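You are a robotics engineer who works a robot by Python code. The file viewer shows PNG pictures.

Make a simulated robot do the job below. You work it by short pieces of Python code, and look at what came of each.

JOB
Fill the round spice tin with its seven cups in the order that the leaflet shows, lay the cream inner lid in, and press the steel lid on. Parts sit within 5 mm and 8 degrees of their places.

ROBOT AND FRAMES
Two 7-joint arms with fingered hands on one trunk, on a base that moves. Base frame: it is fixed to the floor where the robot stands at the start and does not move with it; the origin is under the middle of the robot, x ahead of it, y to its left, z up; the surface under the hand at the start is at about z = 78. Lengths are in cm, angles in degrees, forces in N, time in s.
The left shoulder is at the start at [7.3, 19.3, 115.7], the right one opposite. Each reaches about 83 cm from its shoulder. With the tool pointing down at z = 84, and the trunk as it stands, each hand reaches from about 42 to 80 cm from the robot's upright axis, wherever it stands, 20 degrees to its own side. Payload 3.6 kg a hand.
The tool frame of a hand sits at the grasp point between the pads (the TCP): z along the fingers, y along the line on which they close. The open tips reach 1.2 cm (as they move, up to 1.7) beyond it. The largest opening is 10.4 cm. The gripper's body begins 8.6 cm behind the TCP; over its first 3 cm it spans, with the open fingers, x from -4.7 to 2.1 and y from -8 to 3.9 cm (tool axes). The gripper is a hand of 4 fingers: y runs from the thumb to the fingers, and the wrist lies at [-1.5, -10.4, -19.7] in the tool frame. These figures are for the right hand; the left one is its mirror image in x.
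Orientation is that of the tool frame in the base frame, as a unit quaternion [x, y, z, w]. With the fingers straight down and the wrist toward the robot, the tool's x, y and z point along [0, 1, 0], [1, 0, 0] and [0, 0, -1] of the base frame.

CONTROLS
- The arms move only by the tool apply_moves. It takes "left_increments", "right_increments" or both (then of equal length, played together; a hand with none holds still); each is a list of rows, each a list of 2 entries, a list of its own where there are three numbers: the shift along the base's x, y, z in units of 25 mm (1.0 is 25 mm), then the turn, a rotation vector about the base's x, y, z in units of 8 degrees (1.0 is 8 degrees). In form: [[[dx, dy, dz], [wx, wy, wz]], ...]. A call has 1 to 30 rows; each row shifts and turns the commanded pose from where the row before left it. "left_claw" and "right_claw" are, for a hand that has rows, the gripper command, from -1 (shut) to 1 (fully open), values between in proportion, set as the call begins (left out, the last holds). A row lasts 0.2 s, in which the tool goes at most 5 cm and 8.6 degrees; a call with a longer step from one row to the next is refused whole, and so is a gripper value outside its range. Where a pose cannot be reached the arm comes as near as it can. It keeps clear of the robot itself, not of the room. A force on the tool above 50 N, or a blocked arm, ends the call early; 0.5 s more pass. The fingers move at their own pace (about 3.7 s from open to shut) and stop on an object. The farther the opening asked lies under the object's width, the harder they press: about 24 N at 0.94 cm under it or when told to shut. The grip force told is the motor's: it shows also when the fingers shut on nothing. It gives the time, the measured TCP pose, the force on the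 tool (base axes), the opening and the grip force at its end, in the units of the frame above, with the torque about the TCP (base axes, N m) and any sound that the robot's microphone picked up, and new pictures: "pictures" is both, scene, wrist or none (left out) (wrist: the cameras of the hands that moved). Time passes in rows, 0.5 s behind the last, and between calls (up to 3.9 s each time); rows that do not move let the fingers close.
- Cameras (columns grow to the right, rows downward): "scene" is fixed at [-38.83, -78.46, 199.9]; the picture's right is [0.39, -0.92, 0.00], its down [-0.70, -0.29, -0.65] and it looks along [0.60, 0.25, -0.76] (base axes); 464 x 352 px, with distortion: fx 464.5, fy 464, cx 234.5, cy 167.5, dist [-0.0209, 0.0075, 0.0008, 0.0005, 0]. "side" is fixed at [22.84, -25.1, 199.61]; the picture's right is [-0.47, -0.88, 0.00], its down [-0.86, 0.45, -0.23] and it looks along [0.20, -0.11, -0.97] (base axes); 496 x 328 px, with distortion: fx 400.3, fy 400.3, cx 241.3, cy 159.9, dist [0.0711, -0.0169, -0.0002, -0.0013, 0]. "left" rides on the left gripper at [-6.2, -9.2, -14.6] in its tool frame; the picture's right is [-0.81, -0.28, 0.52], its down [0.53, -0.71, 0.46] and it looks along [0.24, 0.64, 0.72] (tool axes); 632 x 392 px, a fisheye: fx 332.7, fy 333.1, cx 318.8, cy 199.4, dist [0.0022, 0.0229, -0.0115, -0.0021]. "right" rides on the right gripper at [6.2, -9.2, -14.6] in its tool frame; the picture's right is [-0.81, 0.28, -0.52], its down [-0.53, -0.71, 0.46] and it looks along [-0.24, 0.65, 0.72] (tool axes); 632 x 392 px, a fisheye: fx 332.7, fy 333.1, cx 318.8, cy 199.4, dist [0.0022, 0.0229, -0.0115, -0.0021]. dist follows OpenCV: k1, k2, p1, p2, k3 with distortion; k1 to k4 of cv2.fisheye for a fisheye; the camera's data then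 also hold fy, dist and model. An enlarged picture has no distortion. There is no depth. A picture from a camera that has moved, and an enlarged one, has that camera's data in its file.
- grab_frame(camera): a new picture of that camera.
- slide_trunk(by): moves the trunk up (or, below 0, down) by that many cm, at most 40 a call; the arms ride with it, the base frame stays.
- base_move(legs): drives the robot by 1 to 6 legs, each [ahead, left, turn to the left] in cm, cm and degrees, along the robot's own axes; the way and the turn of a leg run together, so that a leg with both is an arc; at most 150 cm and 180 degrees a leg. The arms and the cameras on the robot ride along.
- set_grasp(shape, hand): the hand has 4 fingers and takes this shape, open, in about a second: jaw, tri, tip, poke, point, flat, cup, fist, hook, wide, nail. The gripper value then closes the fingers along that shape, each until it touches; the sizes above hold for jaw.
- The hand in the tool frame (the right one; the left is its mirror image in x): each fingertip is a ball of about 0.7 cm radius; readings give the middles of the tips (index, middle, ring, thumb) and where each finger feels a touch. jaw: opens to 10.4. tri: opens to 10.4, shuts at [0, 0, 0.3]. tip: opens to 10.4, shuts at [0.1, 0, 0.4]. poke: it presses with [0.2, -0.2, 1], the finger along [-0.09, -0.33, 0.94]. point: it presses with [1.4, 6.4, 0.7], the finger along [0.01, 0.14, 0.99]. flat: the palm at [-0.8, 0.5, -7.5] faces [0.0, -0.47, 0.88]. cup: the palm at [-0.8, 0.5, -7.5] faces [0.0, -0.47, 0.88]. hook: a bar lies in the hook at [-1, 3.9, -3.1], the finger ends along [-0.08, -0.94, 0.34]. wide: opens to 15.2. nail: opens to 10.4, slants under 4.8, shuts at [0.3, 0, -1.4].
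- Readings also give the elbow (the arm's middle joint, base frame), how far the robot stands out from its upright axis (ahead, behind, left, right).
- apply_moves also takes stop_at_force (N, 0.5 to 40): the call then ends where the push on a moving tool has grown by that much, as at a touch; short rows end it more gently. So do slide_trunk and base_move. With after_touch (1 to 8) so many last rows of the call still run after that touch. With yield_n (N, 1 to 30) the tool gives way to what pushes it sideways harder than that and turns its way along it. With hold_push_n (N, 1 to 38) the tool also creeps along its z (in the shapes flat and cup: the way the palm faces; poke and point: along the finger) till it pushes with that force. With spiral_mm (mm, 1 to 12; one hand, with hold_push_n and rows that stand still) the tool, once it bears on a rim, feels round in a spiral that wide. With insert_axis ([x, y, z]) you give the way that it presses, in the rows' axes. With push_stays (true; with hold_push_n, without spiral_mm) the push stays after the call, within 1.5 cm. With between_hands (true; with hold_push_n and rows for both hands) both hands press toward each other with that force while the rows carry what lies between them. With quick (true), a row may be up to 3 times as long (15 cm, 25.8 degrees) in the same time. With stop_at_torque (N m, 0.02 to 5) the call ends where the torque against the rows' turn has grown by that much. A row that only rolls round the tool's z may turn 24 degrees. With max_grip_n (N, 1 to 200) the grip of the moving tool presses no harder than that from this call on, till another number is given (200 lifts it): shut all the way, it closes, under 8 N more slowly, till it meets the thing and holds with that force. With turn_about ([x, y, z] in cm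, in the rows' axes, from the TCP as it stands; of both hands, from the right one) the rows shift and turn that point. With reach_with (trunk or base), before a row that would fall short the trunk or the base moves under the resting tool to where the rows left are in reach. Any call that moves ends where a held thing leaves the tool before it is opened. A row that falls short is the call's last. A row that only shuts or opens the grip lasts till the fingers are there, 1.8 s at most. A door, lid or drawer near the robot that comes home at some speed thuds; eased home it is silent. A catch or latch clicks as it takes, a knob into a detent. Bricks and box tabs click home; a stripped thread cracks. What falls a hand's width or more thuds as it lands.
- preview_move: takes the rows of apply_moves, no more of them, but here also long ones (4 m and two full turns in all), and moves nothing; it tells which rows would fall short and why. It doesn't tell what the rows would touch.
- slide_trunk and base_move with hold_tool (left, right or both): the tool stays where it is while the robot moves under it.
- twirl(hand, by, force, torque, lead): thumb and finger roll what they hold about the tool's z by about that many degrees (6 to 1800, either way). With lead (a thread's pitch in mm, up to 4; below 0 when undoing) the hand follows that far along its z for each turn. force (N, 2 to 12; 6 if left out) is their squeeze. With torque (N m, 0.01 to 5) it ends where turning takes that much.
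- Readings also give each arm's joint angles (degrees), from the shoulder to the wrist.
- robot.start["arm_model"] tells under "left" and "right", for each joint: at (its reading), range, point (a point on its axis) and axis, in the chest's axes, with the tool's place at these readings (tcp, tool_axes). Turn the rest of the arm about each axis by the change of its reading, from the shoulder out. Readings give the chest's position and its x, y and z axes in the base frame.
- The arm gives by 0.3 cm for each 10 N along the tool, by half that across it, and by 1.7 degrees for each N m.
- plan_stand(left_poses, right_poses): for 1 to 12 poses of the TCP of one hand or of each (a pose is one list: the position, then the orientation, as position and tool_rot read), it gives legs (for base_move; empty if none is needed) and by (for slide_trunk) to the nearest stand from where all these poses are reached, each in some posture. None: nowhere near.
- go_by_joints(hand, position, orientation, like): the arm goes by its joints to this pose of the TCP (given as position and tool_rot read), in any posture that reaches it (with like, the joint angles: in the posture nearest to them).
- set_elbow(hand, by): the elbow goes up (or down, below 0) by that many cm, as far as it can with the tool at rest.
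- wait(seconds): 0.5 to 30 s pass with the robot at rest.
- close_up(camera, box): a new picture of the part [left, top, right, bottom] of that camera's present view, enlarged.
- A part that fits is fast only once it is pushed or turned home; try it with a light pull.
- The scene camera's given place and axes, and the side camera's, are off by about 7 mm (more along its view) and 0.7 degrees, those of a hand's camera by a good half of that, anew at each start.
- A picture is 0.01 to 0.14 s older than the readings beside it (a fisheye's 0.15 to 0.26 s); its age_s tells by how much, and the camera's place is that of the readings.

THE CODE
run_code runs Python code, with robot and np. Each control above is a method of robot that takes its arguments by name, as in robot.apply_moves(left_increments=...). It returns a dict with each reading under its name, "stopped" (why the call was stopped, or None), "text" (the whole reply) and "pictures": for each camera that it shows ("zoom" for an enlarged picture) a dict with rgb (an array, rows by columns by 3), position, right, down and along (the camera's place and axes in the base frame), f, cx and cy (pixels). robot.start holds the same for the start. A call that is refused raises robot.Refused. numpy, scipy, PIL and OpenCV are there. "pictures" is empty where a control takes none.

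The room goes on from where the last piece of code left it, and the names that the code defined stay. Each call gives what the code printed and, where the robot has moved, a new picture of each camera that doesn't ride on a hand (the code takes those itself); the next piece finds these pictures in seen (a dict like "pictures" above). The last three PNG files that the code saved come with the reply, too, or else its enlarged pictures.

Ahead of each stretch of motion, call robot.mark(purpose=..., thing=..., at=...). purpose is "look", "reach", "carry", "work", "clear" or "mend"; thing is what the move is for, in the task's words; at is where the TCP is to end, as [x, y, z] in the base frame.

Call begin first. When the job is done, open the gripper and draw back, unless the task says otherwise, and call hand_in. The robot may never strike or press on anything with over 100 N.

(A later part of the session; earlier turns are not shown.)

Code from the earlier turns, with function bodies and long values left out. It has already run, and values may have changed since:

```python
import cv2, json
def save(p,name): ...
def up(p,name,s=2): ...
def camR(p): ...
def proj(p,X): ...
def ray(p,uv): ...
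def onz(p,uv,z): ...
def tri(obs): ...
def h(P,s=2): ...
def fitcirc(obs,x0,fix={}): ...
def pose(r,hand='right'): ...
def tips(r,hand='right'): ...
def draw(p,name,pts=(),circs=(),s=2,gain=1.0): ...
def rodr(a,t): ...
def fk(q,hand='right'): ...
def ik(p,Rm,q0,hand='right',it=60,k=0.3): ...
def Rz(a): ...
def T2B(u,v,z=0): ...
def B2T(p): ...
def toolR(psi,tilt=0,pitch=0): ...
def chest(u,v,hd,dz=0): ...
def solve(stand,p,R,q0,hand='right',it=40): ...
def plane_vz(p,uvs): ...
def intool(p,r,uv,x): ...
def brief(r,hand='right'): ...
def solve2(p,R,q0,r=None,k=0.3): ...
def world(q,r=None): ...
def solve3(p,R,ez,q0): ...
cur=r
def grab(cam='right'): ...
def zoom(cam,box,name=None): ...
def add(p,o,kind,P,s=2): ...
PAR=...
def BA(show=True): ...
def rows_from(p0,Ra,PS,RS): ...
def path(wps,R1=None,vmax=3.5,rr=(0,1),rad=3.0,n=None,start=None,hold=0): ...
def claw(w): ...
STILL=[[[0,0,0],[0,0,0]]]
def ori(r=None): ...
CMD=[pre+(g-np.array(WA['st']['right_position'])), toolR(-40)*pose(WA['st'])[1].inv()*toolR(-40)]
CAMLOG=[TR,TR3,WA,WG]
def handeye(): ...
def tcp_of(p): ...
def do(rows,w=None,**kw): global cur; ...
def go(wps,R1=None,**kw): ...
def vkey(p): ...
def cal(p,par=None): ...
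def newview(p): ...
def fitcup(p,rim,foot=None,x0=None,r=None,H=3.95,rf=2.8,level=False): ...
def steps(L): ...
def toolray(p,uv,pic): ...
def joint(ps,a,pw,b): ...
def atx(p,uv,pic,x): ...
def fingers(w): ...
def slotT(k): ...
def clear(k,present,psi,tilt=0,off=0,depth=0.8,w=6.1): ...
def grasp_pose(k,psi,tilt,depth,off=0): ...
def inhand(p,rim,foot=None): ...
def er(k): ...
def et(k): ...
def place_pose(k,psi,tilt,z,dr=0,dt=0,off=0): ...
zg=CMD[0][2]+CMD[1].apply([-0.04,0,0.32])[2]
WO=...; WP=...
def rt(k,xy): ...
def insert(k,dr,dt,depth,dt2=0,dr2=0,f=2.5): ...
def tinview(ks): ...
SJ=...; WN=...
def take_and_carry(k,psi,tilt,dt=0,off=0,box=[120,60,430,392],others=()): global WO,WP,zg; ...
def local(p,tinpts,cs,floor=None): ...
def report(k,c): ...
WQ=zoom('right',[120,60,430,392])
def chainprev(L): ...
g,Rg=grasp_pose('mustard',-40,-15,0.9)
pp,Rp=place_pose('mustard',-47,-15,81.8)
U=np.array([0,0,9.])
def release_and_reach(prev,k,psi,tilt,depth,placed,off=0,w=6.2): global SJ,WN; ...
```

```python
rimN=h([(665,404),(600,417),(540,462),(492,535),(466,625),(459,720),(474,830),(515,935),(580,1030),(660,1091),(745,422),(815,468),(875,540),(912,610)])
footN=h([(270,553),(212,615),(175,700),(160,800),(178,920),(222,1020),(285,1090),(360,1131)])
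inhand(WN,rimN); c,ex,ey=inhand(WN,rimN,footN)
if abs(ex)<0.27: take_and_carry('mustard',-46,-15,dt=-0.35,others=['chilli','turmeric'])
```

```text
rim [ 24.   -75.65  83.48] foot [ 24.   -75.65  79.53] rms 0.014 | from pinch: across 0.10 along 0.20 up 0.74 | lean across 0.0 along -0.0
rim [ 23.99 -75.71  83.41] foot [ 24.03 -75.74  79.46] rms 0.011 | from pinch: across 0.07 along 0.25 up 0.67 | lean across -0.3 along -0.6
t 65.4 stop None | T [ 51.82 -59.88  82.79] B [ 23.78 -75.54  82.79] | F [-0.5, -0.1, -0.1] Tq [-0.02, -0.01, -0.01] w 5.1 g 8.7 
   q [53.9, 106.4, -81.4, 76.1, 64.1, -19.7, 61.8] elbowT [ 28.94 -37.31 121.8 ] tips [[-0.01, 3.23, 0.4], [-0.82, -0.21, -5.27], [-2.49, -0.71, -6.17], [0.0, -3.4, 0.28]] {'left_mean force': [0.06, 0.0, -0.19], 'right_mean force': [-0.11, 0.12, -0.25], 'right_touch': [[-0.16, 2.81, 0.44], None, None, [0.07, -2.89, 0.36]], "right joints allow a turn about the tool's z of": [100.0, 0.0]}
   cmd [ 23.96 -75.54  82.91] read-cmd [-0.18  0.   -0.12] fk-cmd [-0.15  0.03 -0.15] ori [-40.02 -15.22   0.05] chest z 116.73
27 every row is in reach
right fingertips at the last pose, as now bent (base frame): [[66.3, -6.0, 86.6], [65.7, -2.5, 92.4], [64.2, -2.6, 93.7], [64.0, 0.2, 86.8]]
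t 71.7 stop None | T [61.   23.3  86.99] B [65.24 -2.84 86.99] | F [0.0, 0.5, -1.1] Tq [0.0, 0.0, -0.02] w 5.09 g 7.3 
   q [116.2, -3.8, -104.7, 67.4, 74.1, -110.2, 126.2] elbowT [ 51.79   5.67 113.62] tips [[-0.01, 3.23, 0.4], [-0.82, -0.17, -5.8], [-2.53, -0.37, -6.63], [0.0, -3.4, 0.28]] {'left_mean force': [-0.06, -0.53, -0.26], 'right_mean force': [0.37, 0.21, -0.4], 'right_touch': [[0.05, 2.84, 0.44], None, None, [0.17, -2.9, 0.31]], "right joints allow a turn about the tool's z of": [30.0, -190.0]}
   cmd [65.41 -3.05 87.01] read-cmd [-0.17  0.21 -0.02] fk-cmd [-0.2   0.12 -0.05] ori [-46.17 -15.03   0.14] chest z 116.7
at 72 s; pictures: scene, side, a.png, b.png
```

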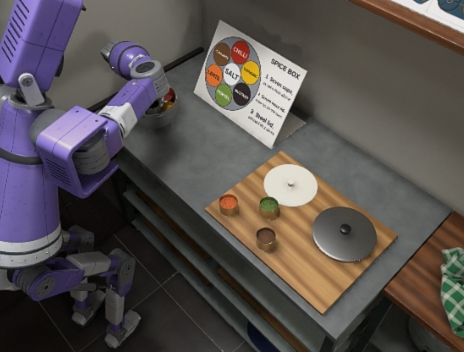

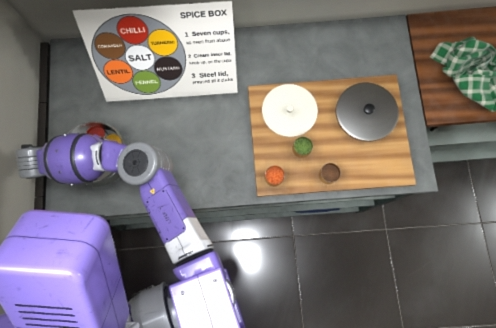

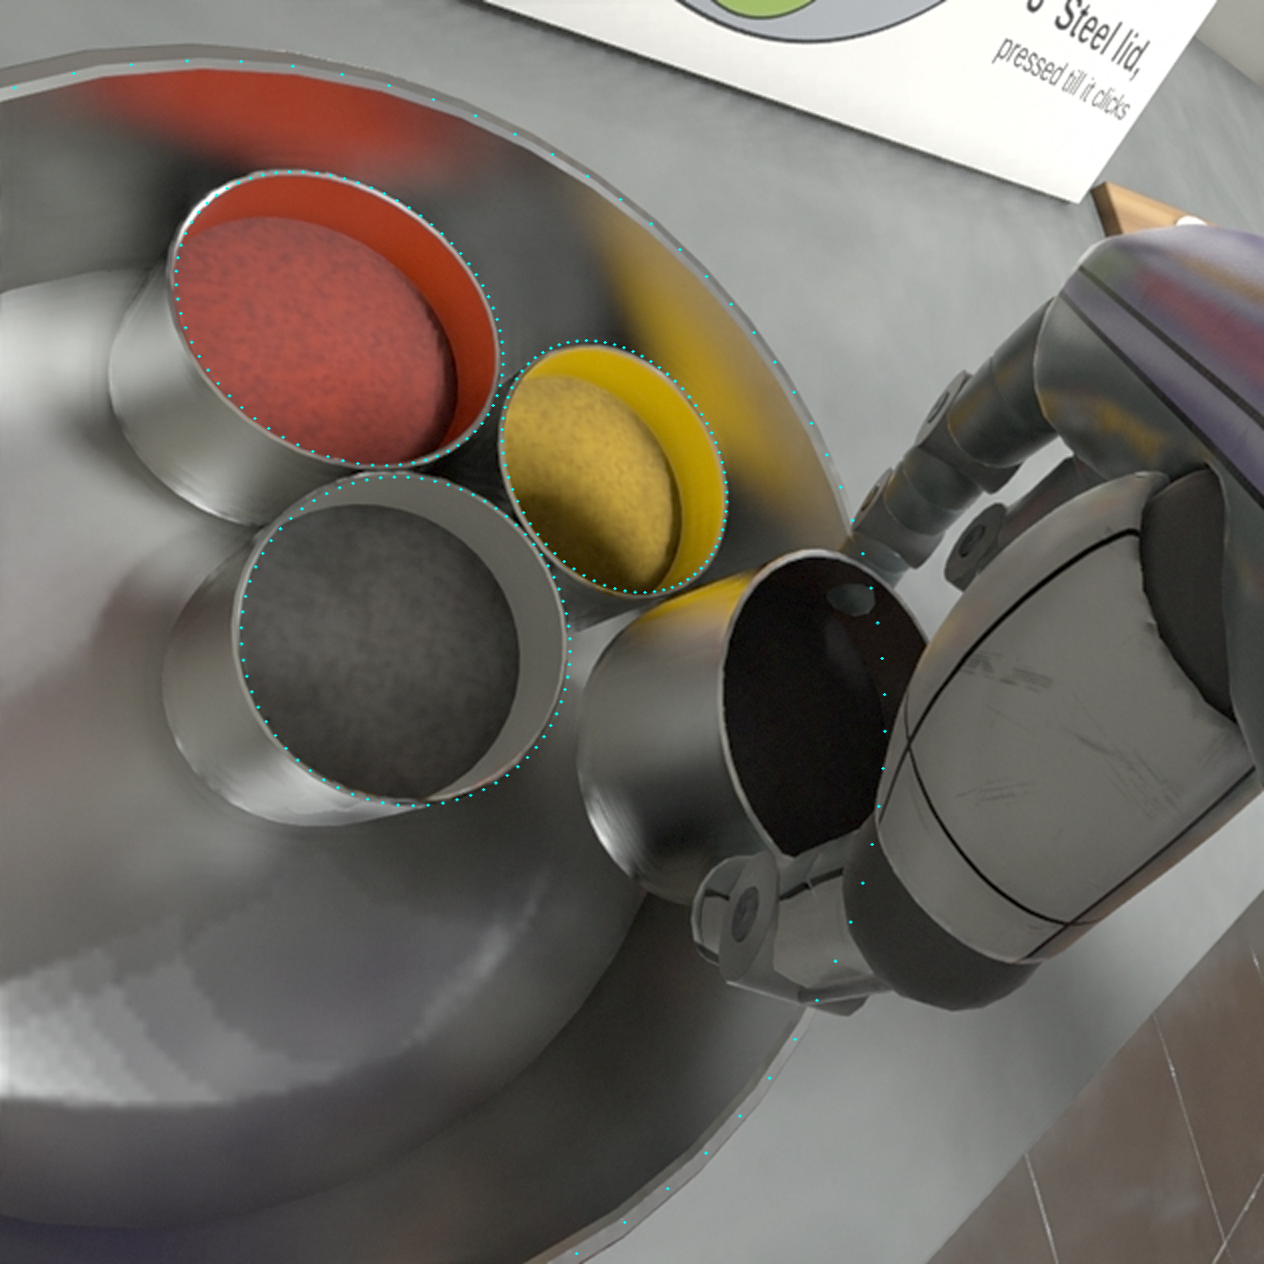

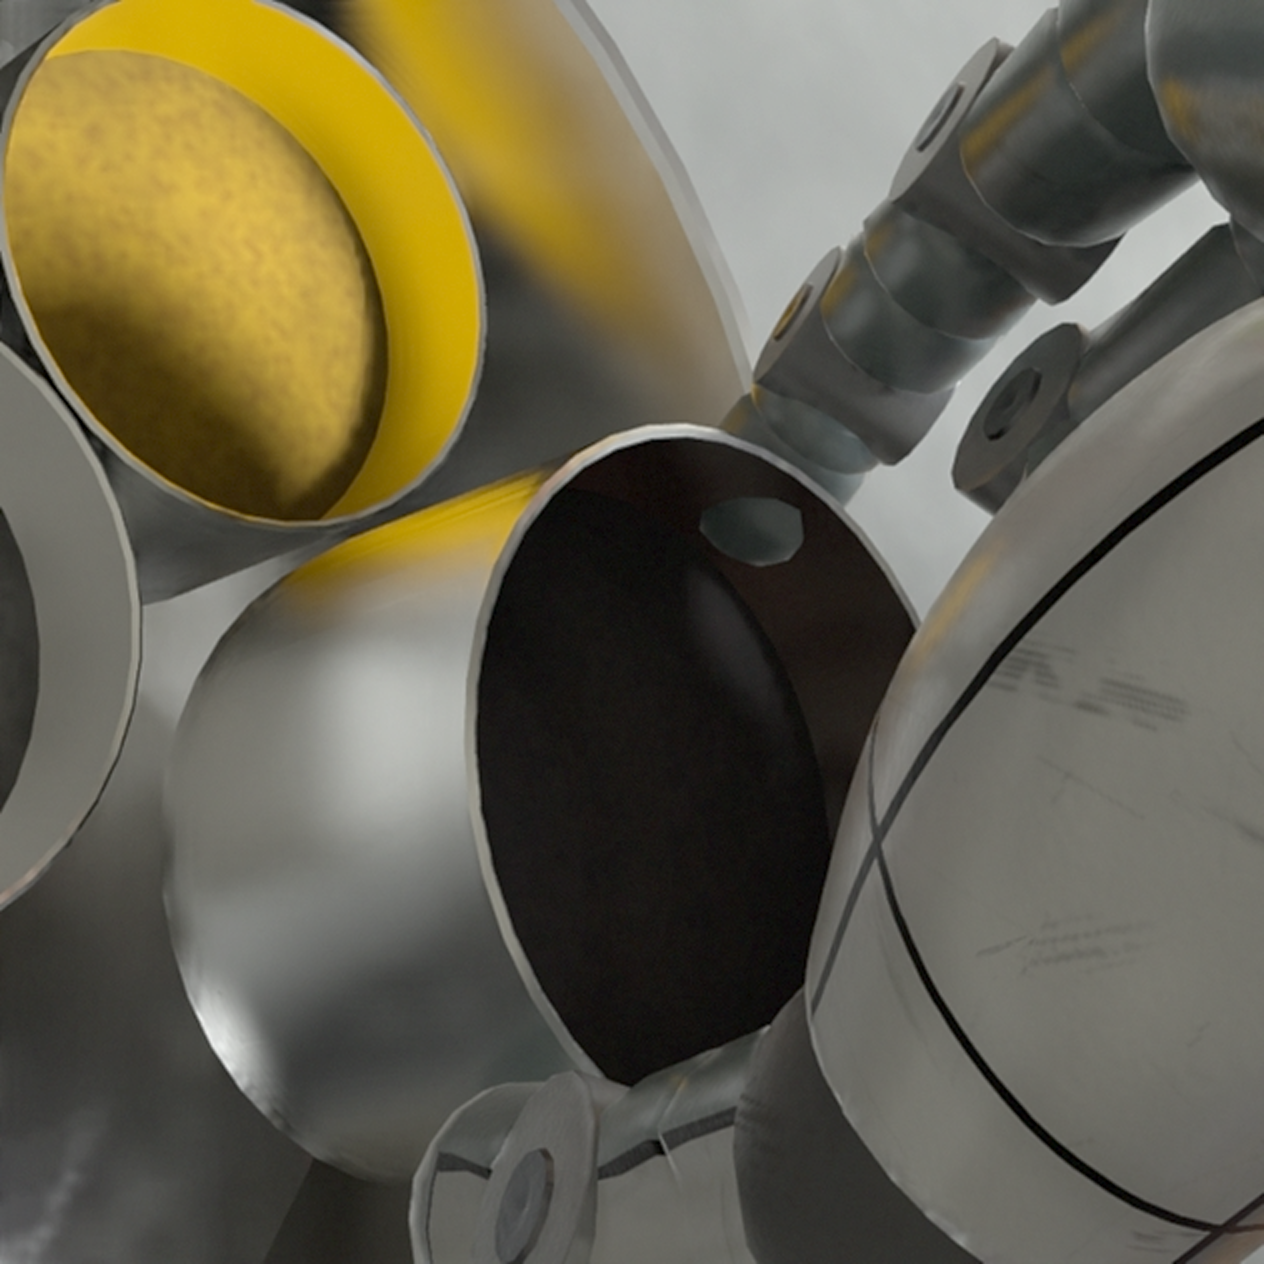

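```python
local(WO,h([(20,89),(100,70),(200,61),(300,68),(400,90),(500,127),(590,181),(670,244),(740,320),(795,400),(835,485),(795,1037),(755,1090),(705,1152),(640,1210),(580,1250)]),
 {'salt':h([(395,473),(330,483),(275,520),(243,572),(235,635),(250,700),(290,757),(350,793),(420,802),(485,785),(535,742),(563,680),(563,615),(543,553),(500,505),(450,481)]),
  'chilli':h([(295,171),(230,184),(185,222),(171,275),(185,340),(230,405),(300,452),(380,467),(450,449),(491,402),(497,340),(470,270),(420,214),(360,182)]),
  'turmeric':h([(590,345),(540,358),(509,395),(501,450),(514,510),(548,559),(595,590),(640,597),(695,578),(722,535),(725,475),(705,418),(668,375),(630,352)])})
rimP=h([(675,431),(612,443),(555,481),(508,545),(480,630),(470,730),(481,850),(517,960),(572,1050),(750,447),(820,492),(880,563),(912,620)])
footP=h([(265,595),(215,648),(180,720),(163,830),(175,940),(215,1050),(275,1127),(345,1169)])
c,ex,ey=inhand(WP,rimP,footP); report('mustard',c)
```

```text
view [ 0.15 -0.15  0.17  0.27  0.22  0.1 ] rms 1.17
salt [70.03 -0.17] [ 0.07 -0.13]
chilli [75.32 -2.51] [ 5.9  -0.07]
turmeric [70.46 -5.96] [ 5.93 -0.11]
rim [65.13 -3.06 87.55] foot [65.13 -3.01 83.6 ] rms 0.013 | from pinch: across -0.07 along 0.10 up 0.86 | lean across -0.2 along 0.6
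rim r,t [ 5.68 -0.39] foot r,t [ 5.65 -0.43] salt [0.02 0.15]
radial range 5.77 6.03
gaps at slot {'salt': 0.13, 'turmeric': 0.07}
at 72 s; pictures: none, as the robot has not moved
```

```python
insert('mustard',0.27,0.18,4.9,dt2=0.3)
WQ=zoom('right',[120,60,430,392]); CAMLOG.append(WQ); draw(cal(WQ),'a.png',circs=tinview(['chilli','turmeric','mustard']),gain=1.5)
```

```text
t 75.9 stop stopped in row 18 (right hand): the force on the tool changed by as much as was asked; the commanded pose now lies on the row's line, as far along as the tool got | T [61.34 22.75 82.  ] B [65.33 -3.48 82.  ] | F [0.3, 1.0, 0.2] Tq [-0.03, -0.01, -0.03] w 5.08 g 6.7 
   q [107.1, -3.8, -101.1, 63.4, 63.5, -109.7, 124.1] elbowT [ 50.84   5.46 108.76] tips [[-0.01, 3.23, 0.4], [-0.82, -0.17, -5.8], [-2.53, -0.37, -6.63], [0.05, -3.47, 0.25]] {'right_touch': [[-0.07, 2.76, 0.39], None, None, [0.04, -2.91, 0.35]], "right joints allow a turn about the tool's z of": [30.0, -180.0], 'stopped in row 18 (right hand)': "the force on the tool changed by as much as was asked; the commanded pose now lies on the row's line, as far along as the tool got"}
   cmd [65.47 -3.6  81.66] read-cmd [-0.14  0.12  0.34] fk-cmd [-0.05  0.21  0.41] ori [-46.16 -14.94   0.01] chest z 116.81
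went down 4.959345154754075
at 76 s; pictures: scene, side, a.png
```

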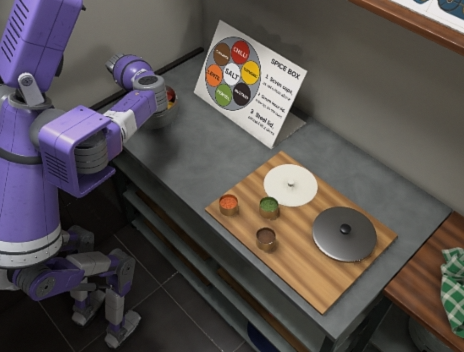

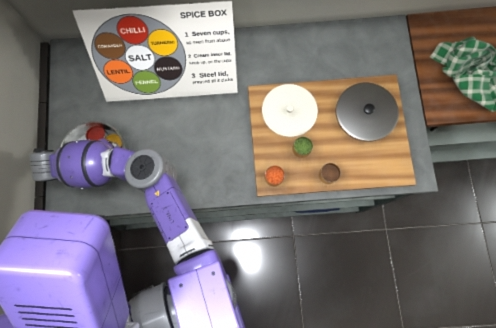

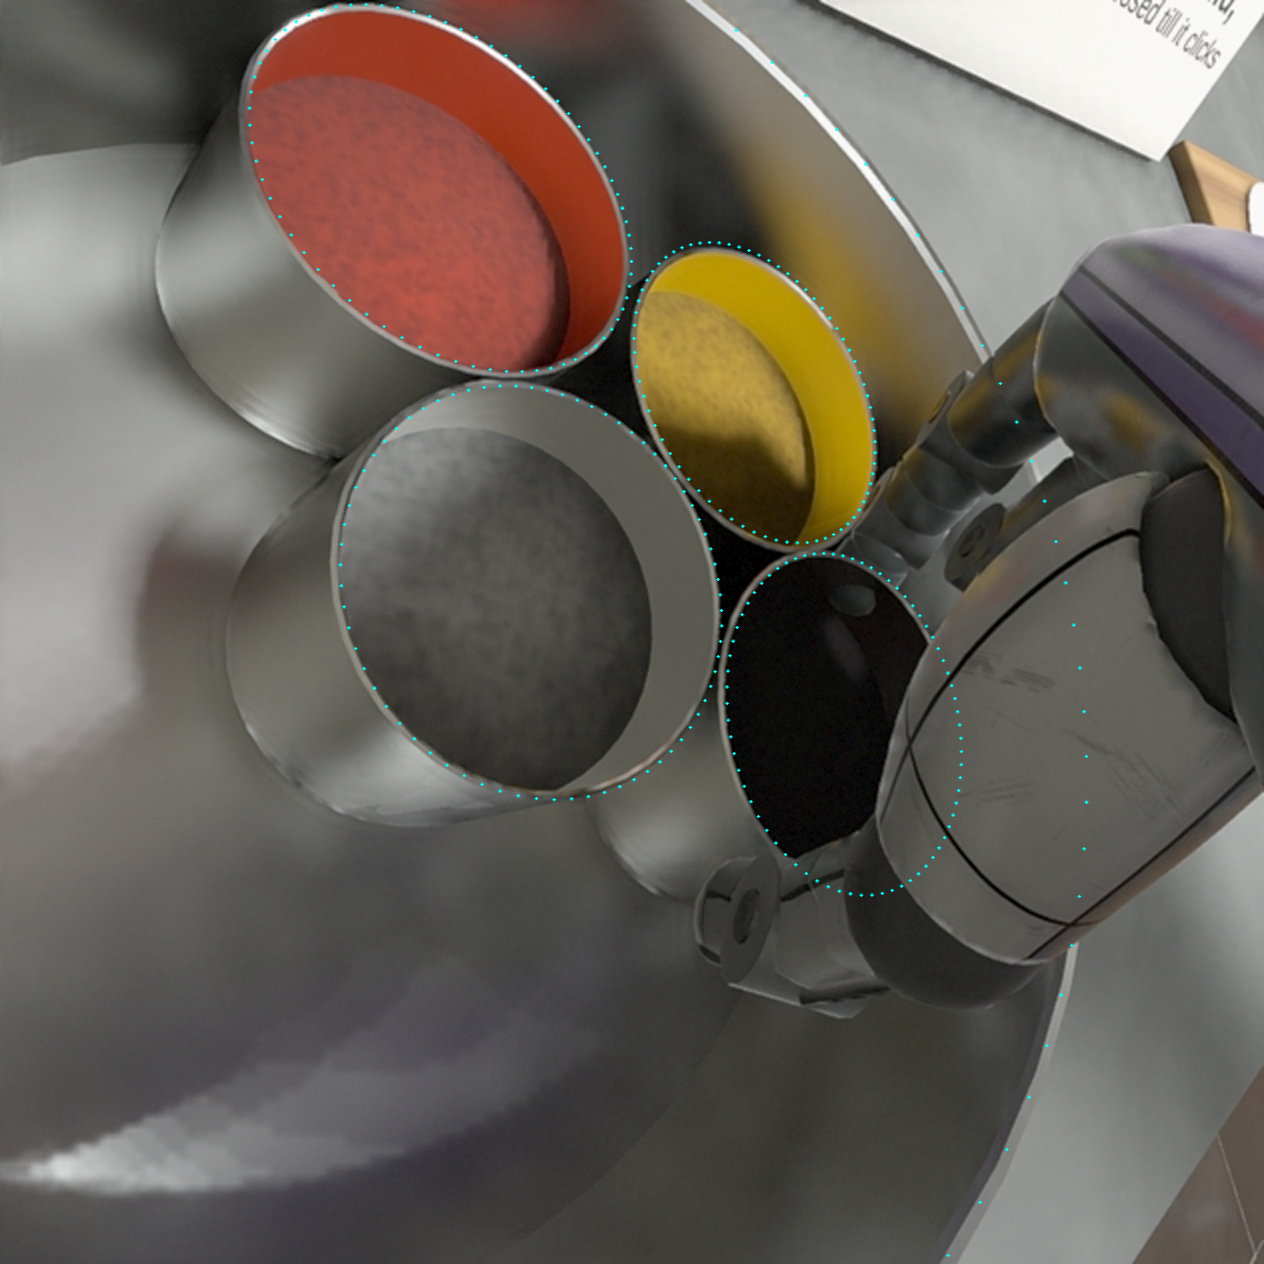

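```python
import itertools
def best(k,present,psis,offs,depth=0.75):
    for off in offs:
        L=sorted([(min(c:=clear(k,present,ps,t,off,depth)),ps,t,tuple(map(float,c))) for ps in psis for t in (0,4,8,12,16)],reverse=True); print(k,'off',off,[l[1:] for l in L[:3]])
best('fennel',['salt','mustard'],range(70,92,2),(0,0.35))
best('coriander',['salt','chilli'],range(-30,-8,2),(0,0.35))
best('lentil',['salt','fennel','coriander'],range(24,36,1),(0.5,0.65,0.8))
```

```text
fennel off 0 [(78, 8, (0.14, 0.15)), (76, 16, (0.23, 0.13)), (76, 12, (0.13, 0.21))]
fennel off 0.35 [(80, 16, (0.22, 0.19)), (82, 12, (0.23, 0.13)), (82, 8, (0.12, 0.21))]
coriander off 0 [(-14, 16, (0.34, 0.43)), (-16, 12, (0.34, 0.38)), (-16, 16, (0.44, 0.3))]
coriander off 0.35 [(-20, 16, (0.4, 0.37)), (-22, 12, (0.41, 0.31)), (-20, 12, (0.3, 0.45))]
lentil off 0.5 [(29, 0, (0.12, -0.02)), (28, 0, (0.06, -0.05)), (29, 4, (0.29, -0.07))]
lentil off 0.65 [(29, 4, (0.16, 0.07)), (30, 0, (0.04, 0.05)), (28, 4, (0.11, 0.04))]
lentil off 0.8 [(29, 8, (0.17, 0.14)), (28, 8, (0.11, 0.13)), (30, 4, (0.1, 0.14))]
at 76 s; pictures: none, as the robot has not moved
```

```python
CMD[0]=CMD[0]+[-0.1,0.05,0]
release_and_reach('mustard','fennel',-5,12,0.9,['chilli','turmeric','mustard'],off=0.35,w=6.1)
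```

```text
19 every row is in reach
right fingertips at the last pose, as now bent (base frame): [[45.4, -57.1, 86.5], [41.4, -57.3, 92.4], [40.4, -58.8, 92.8], [39.5, -53.9, 86.6]]
t 77.2 stop None | T [61.34 22.75 82.  ] B [65.33 -3.48 82.  ] | F [0.2, 0.1, 0.0] Tq [-0.01, 0.01, 0.02] w 6.27 g 0.0 
   q [107.1, -3.7, -101.1, 63.5, 63.5, -109.6, 124.1] elbowT [ 50.84   5.33 109.02] tips [[0.07, 3.69, 0.41], [-0.8, -0.32, -5.36], [-2.46, -0.63, -6.09], [0.06, -3.88, 0.35]] {'left_mean force': [0.01, -0.01, -0.05], 'right_mean force': [-0.29, 0.13, 0.31], "right joints allow a turn about the tool's z of": [30.0, -180.0]}
   cmd [65.37 -3.55 82.06] read-cmd [-0.04  0.07 -0.06] fk-cmd [ 0.07  0.14 -0.01] ori [-46.17 -14.92   0.12] chest z 116.81
t 81.3 stop None | T [ 61.15 -34.3   86.77] B [ 42.5  -55.77  86.77] | F [-0.1, 0.0, -0.2] Tq [-0.02, -0.02, 0.01] w 6.24 g 0.0 
   q [133.9, 112.9, -117.0, 100.3, 87.0, -40.1, 11.0] elbowT [ 22.08 -38.28 112.31] tips [[0.07, 3.69, 0.41], [-0.81, -0.4, -4.77], [-2.5, -0.7, -5.55], [-0.06, -3.88, 0.35]] {"right joints allow a turn about the tool's z of": [190.0, -80.0]}
   cmd [ 42.59 -55.76  86.94] read-cmd [-0.09 -0.01 -0.17] fk-cmd [-0.16  0.02  0.07] ori [-5.17 11.89  0.01] chest z 117.04
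t 82.4 stop None | T [ 61.1  -34.21  82.89] B [ 42.49 -55.66  82.89] | F [0.0, 0.0, 0.1] Tq [0.03, 0.01, 0.03] w 7.6 g 0.1 
   q [133.8, 110.7, -124.3, 97.7, 87.6, -32.3, 10.3] elbowT [ 23.22 -38.07 111.86] tips [[0.07, 4.4, 0.45], [-0.81, -0.4, -4.77], [-2.5, -0.7, -5.55], [-0.05, -4.45, 0.23]] {"right joints allow a turn about the tool's z of": [0.0, 0.0]}
   cmd [ 42.59 -55.76  82.94] read-cmd [-0.1   0.1  -0.05] fk-cmd [-0.06  0.2  -0.11] ori [-5.17 11.89  0.01] chest z 116.6
at 82 s; pictures: scene, side, a.png, b.png
```

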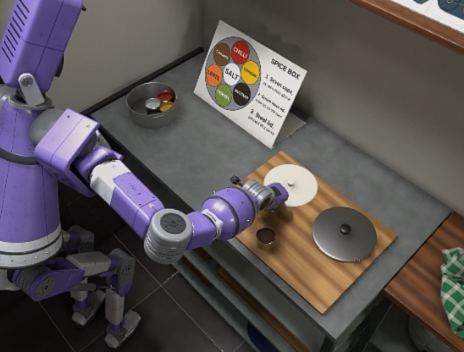

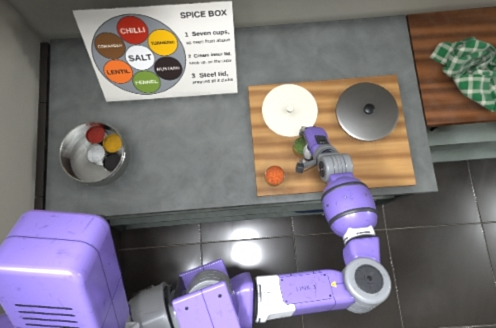

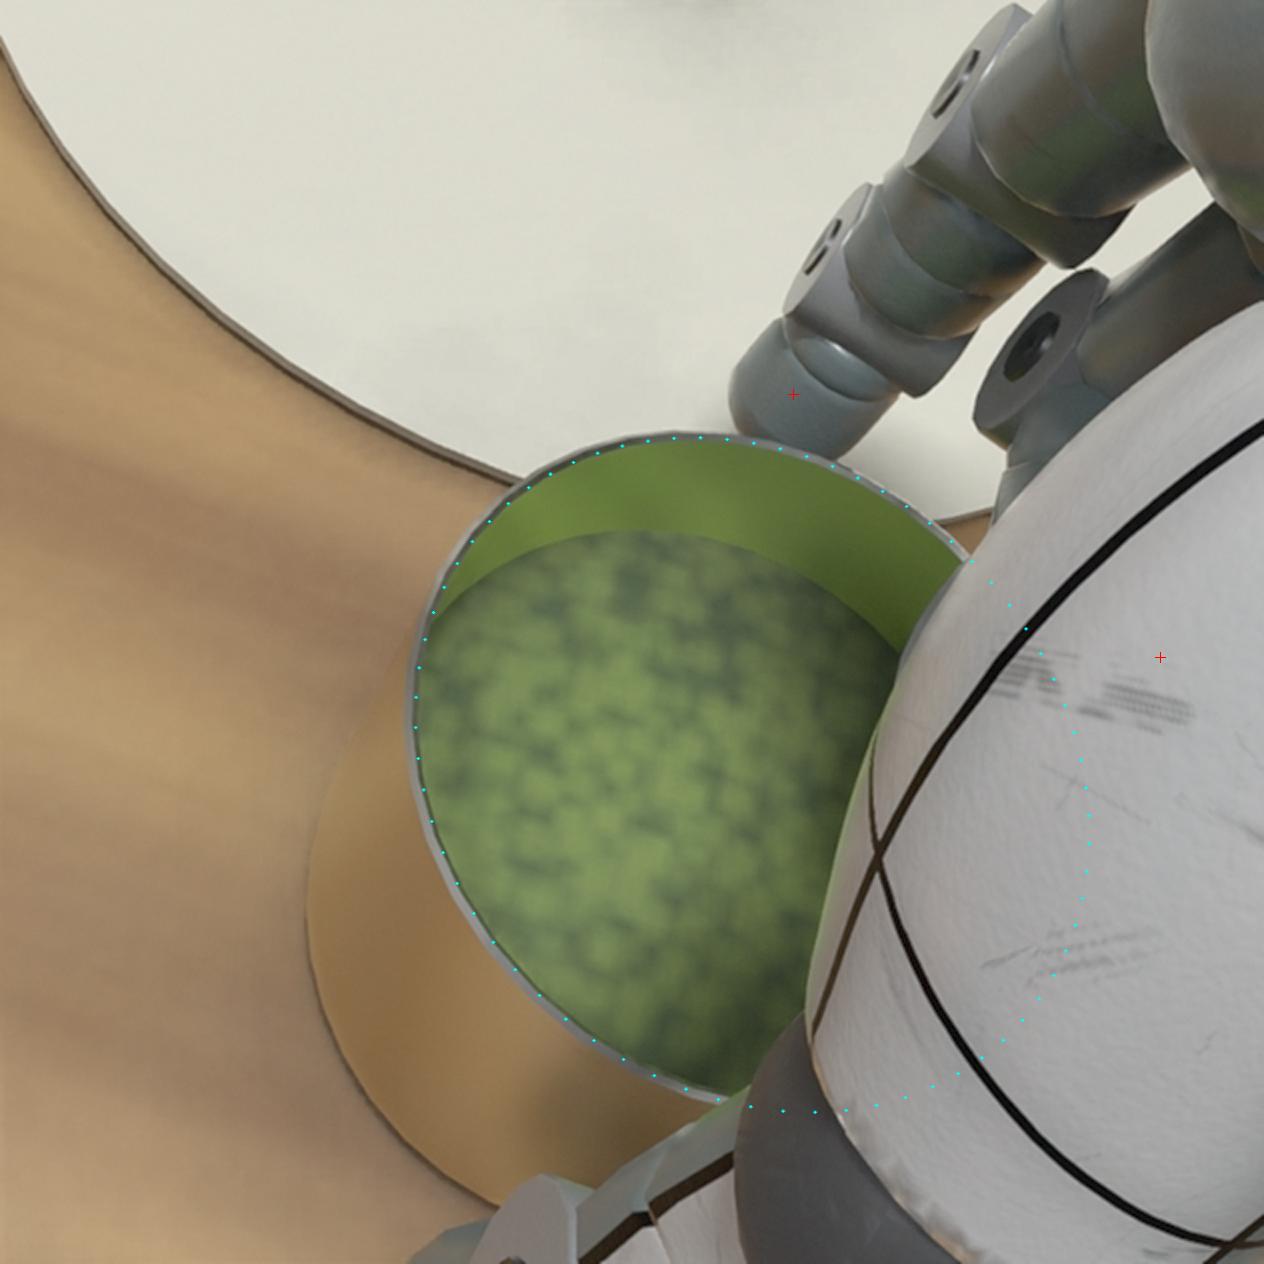

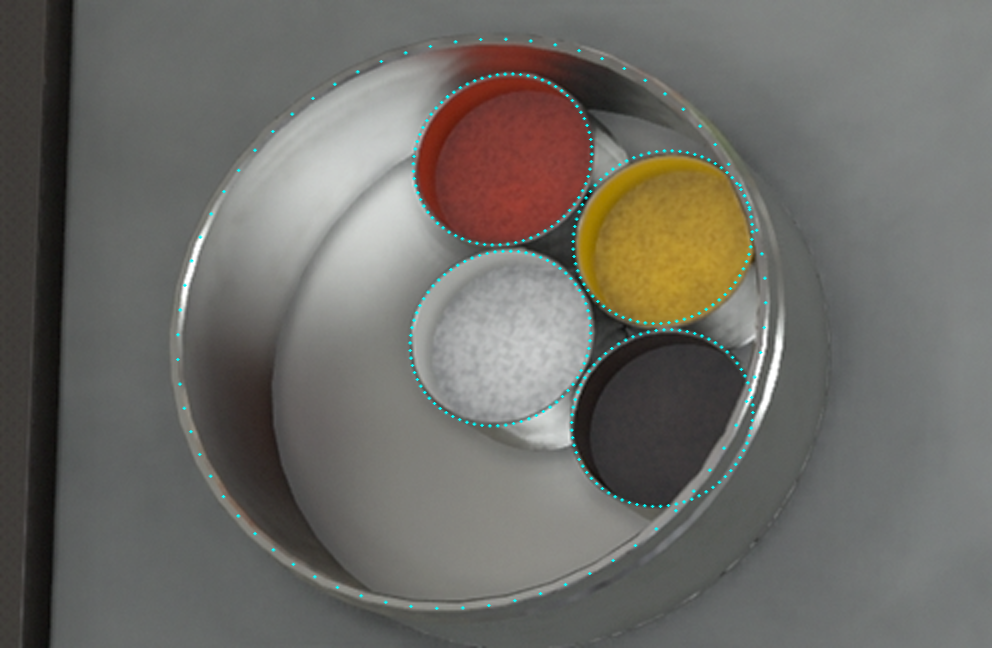

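```python
rimN=h([(690,435),(610,447),(530,481),(465,540),(425,615),(411,710),(425,820),(470,918),(545,1005),(630,1068),(710,1097),(790,447),(880,487),(955,545)])
footN=h([(345,748),(318,820),(307,905),(318,995),(352,1075),(410,1150),(480,1198)])
inhand(WN,rimN); c,ex,ey=inhand(WN,rimN,footN)
if -0.6<ex<-0.15: take_and_carry('fennel',81,12,dt=-0.15,off=-ex,box=[150,60,460,392],others=['chilli','turmeric','mustard'])
SJ2=zoom('side',[52,118,136,186]); draw(cal(SJ2),'c.png',gain=1.3)
```

```text
rim [ 42.41 -55.97  83.61] foot [ 42.41 -55.97  79.66] rms 0.011 | from pinch: across -0.38 along 0.13 up 1.03 | lean across 0.0 along -0.0
rim [ 42.42 -55.98  83.59] foot [ 42.46 -55.95  79.64] rms 0.018 | from pinch: across -0.38 along 0.14 up 1.00 | lean across -0.7 along -0.3
t 83.9 stop None | T [ 61.08 -34.23  82.87] B [ 42.46 -55.67  82.87] | F [0.3, -0.1, 0.2] Tq [0.0, -0.02, 0.03] w 4.96 g 5.0 
   q [133.8, 110.8, -124.3, 97.7, 87.5, -32.3, 10.3] elbowT [ 22.89 -37.95 111.93] tips [[0.05, 3.28, 0.4], [-0.87, -0.48, -5.49], [-2.49, -0.6, -6.3], [0.01, -3.31, 0.28]] {'left_mean force': [0.17, 0.01, -0.04], 'right_mean force': [0.17, -0.31, -0.08], 'right_touch': [[-0.19, 2.83, 0.39], None, None, [-0.14, -2.68, 0.35]], "right joints allow a turn about the tool's z of": [0.0, 0.0]}
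   cmd [ 42.59 -55.76  82.94] read-cmd [-0.13  0.09 -0.07] fk-cmd [-0.13  0.15 -0.14] ori [-5.17 11.89  0.01] chest z 116.6
22 every row is in reach
right fingertips at the last pose, as now bent (base frame): [[66.4, 5.5, 86.6], [66.1, 1.3, 92.2], [67.5, 0.1, 92.6], [62.8, -0.1, 86.7]]
at 84 s; pictures: scene, side, c.png
```

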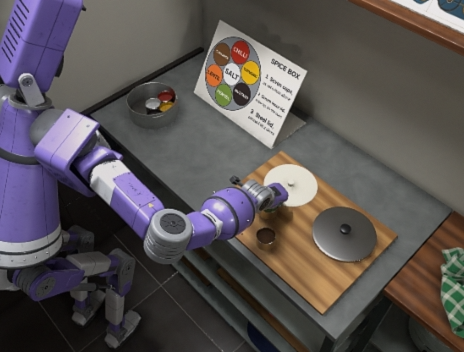

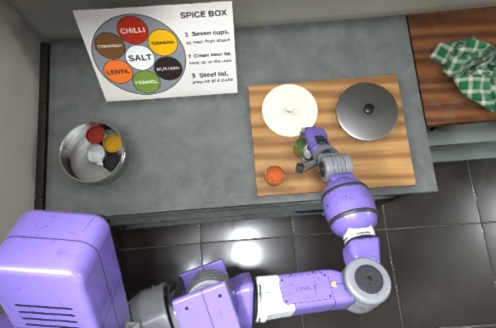

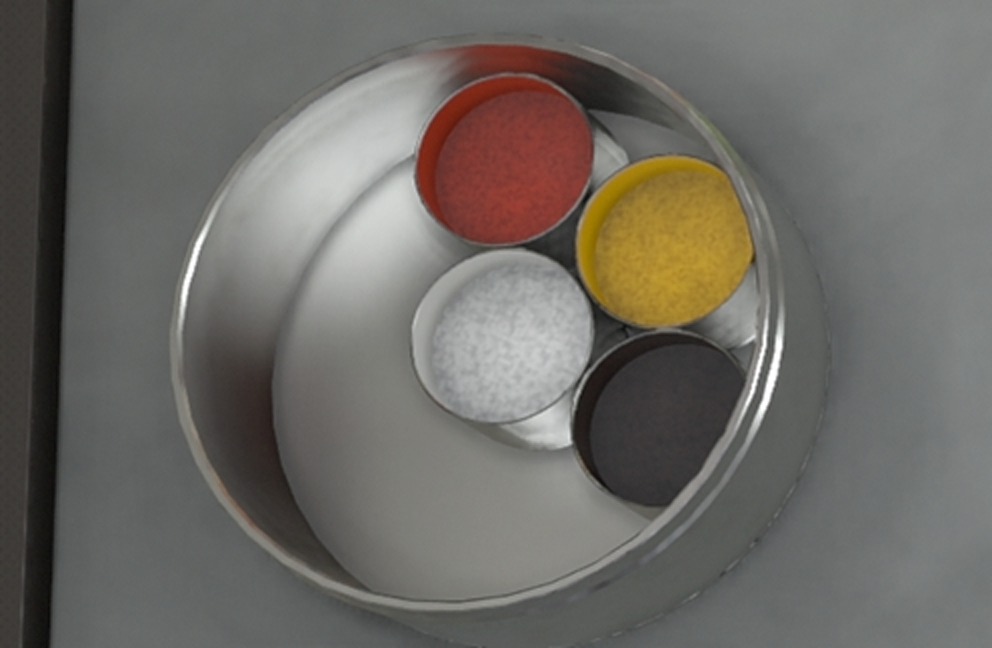

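```python
robot.mark(purpose='carry',thing='fennel cup',at=[64.3,2.5,82.1])
do(STILL+go([CMD[0]+[0,0,1.5]],vmax=1.0,hold=1),w=4.4,max_grip_n=10)
WP=zoom('right',[220,150,400,330]); CAMLOG.append(WP); draw(cal(WP),'b.png',gain=1.5)
```

```text
t 85.2 stop None | T [ 61.07 -34.18  84.36] B [ 42.47 -55.62  84.36] | F [0.3, -0.3, -0.3] Tq [0.01, -0.01, 0.02] w 4.9 g 10.2 
   q [133.1, 111.6, -120.9, 99.0, 87.2, -35.2, 10.9] elbowT [ 22.54 -38.46 112.1 ] tips [[-0.01, 3.15, 0.36], [-0.75, -0.23, -5.86], [-2.52, -0.47, -6.58], [0.03, -3.17, 0.33]] {'right_touch': [[-0.27, 2.82, 0.39], None, None, [-0.06, -2.71, 0.26]], "right joints allow a turn about the tool's z of": [200.0, -70.0]}
   cmd [ 42.59 -55.76  84.44] read-cmd [-0.12  0.14 -0.08] fk-cmd [-0.1   0.22 -0.16] ori [-5.32 11.79  0.09] chest z 116.6
at 85 s; pictures: scene, side, b.png
```

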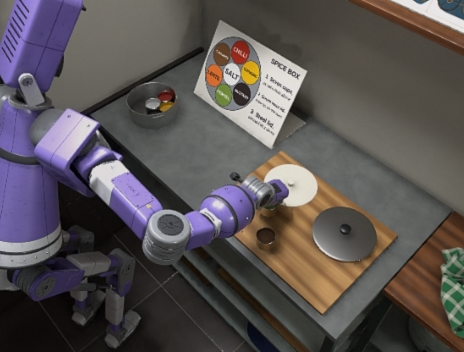

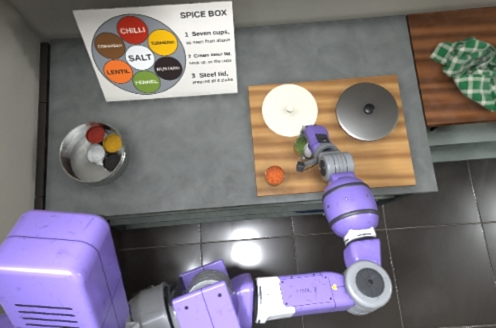

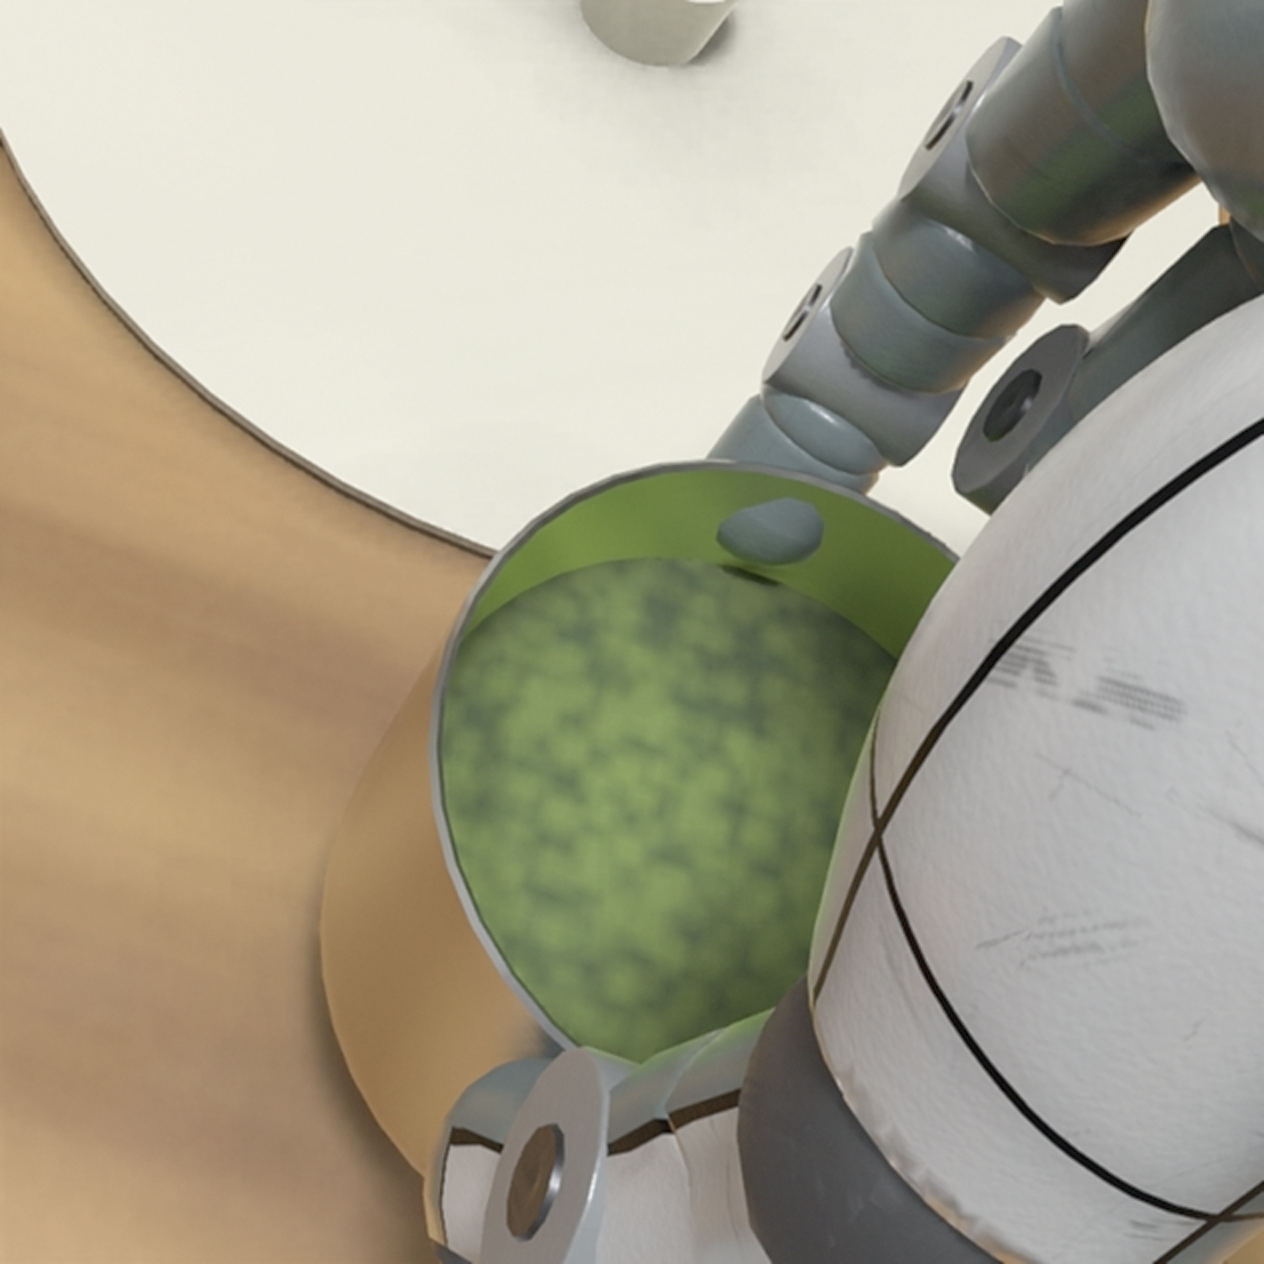

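```python
rimP=h([(715,465),(640,473),(565,503),(500,556),(458,630),(437,720),(440,820),(472,920),(535,1010),(570,1045),(800,477),(880,508),(945,552)])
footP=h([(365,765),(335,840),(322,920),(330,1010),(360,1090),(410,1163)])
inhand(WP,rimP); c,ex,ey=inhand(WP,rimP,footP)
```

```text
rim [ 42.21 -56.11  84.97] foot [ 42.21 -56.11  81.02] rms 0.012 | from pinch: across -0.64 along -0.01 up 0.94 | lean across -0.0 along -0.0
rim [ 42.22 -56.13  84.91] foot [ 42.31 -56.06  80.97] rms 0.016 | from pinch: across -0.65 along -0.00 up 0.89 | lean across -1.5 along -0.7
at 85 s; pictures: none, as the robot has not moved
```

```python
cur=robot.wait(seconds=2); brief(cur)
WP2=zoom('right',[220,150,400,330])
def shift(a,b,box):
    A=cv2.cvtColor(np.asarray(a['rgb']).astype(np.uint8),cv2.COLOR_RGB2GRAY).astype(np.float32);B=cv2.cvtColor(np.asarray(b['rgb']).astype(np.uint8),cv2.COLOR_RGB2GRAY).astype(np.float32)
    l,t,r,bt=[x//2 for x in box]; return np.array(cv2.phaseCorrelate(A[t:bt,l:r].copy(),B[t:bt,l:r].copy(),cv2.createHanningWindow((r-l,bt-t),cv2.CV_32F))[0])*2
print(shift(WP,WP2,(400,600,780,980)))
draw(cal(WP2),'b.png',gain=1.5)
```

```text
t 87.2 stop None | T [ 61.08 -34.17  84.35] B [ 42.49 -55.62  84.35] | F [-0.5, -0.8, -0.4] Tq [0.03, -0.03, -0.05] w 4.9 g 9.6 
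   q [133.1, 111.6, -120.9, 99.0, 87.2, -35.1, 10.9] elbowT [ 22.61 -38.31 112.13] tips [[-0.01, 3.15, 0.36], [-0.75, -0.23, -5.86], [-2.52, -0.47, -6.58], [0.03, -3.17, 0.33]] {'left_mean force': [0.08, 0.08, -0.11], 'right_mean force': [-0.19, 0.03, -0.41], 'right_touch': [[-0.2, 2.74, 0.45], None, None, [-0.12, -2.62, 0.25]]}
[-0.03  0.1 ]
at 87 s; pictures: scene, side, b.png
```

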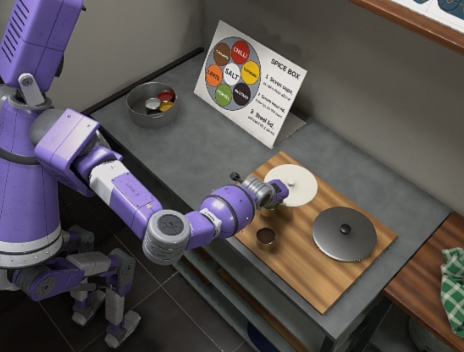

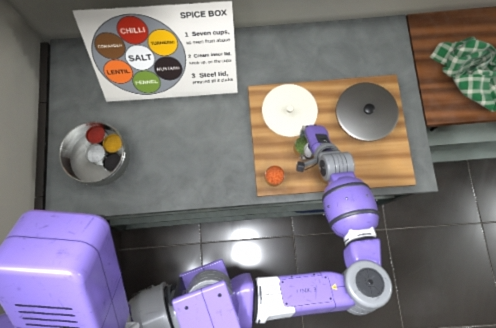

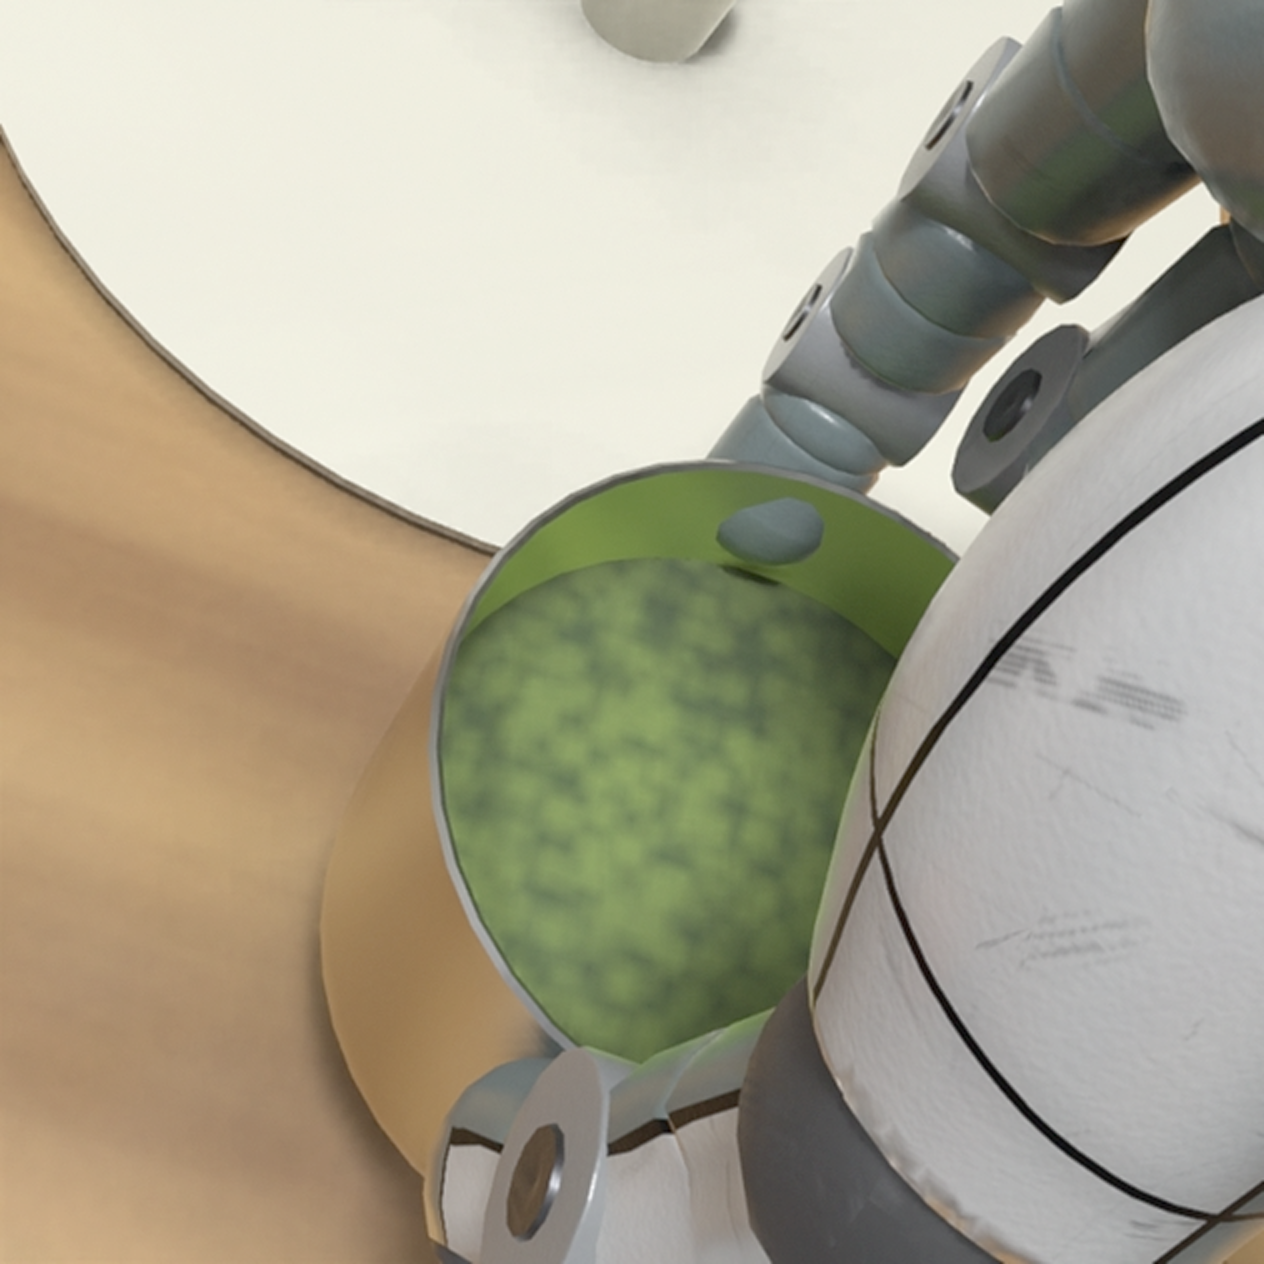

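```python
print([(ps,*map(float,clear('fennel',['salt','mustard'],ps,12,0.64,0.9,6.0))) for ps in (80,82,84,85,86,88)])
def carry(k,psi,tilt,dt=0,off=0,along=0,box=[120,60,430,392],others=()):
    global WO,WP
    pp,Rp=place_pose(k,psi,tilt,zg-0.8+4.9,dr=-0.35,dt=dt,off=off); pp=pp-Rp.apply([0,along,0])
    rows=go([np.r_[CMD[0][:2],91.5],np.r_[pp[:2],92.5],pp],Rp,vmax=4.6,rr=(0.1,0.86),rad=3,hold=2)
    pv=robot.preview_move(right_increments=rows); print(len(rows),pv['text'])
    if pv['text'].startswith('every'):
        robot.mark(purpose='carry',thing=k+' cup',at=[float(pp[0]),float(pp[1]),82.1])
        do(rows)
        WO=zoom('right',box); CAMLOG.append(WO); draw(cal(WO),'a.png',circs=tinview(others),gain=1.5)
        WP=zoom('right',[220,150,400,330]); draw(cal(WP),'b.png',gain=1.5)
CMD[0]=CMD[0]+[-0.06,0.1,0]
carry('fennel',85,12,dt=-0.15,off=0.62,box=[150,60,460,392],others=['chilli','turmeric','mustard'])
SJ2=zoom('side',[52,118,136,186]); draw(cal(SJ2),'c.png',gain=1.3)
```

```text
[(80, -0.08, 0.52), (82, 0.03, 0.38), (84, 0.15, 0.23), (85, 0.21, 0.16), (86, 0.26, 0.09), (88, 0.38, -0.05)]
21 every row is in reach
right fingertips at the last pose, as now bent (base frame): [[65.9, 5.5, 86.6], [66.1, 1.5, 92.6], [67.6, 0.5, 92.9], [62.8, -0.1, 86.7]]
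t 91.5 stop None | T [58.06 27.94 86.96] B [64.38  2.58 86.96] | F [-0.2, 0.0, -0.7] Tq [-0.01, 0.03, 0.03] w 4.9 g 10.5 
   q [117.0, 24.3, -105.4, 87.4, 110.3, -39.2, -14.8] elbowT [ 54.19  -9.38 114.19] tips [[-0.01, 3.15, 0.36], [-0.75, -0.23, -5.86], [-2.52, -0.47, -6.58], [0.03, -3.17, 0.33]] {'left_mean force': [0.17, -0.07, 0.14], 'right_mean force': [0.42, 0.28, -0.7], 'right_touch': [[-0.15, 2.87, 0.43], None, None, [-0.17, -2.71, 0.28]], "right joints allow a turn about the tool's z of": [10.0, -70.0]}
   cmd [64.43  2.63 87.04] read-cmd [-0.05 -0.05 -0.08] fk-cmd [ 0.1  -0.   -0.11] ori [84.79 11.91  0.2 ] chest z 116.77
at 92 s; pictures: scene, side, a.png, b.png, c.png
```

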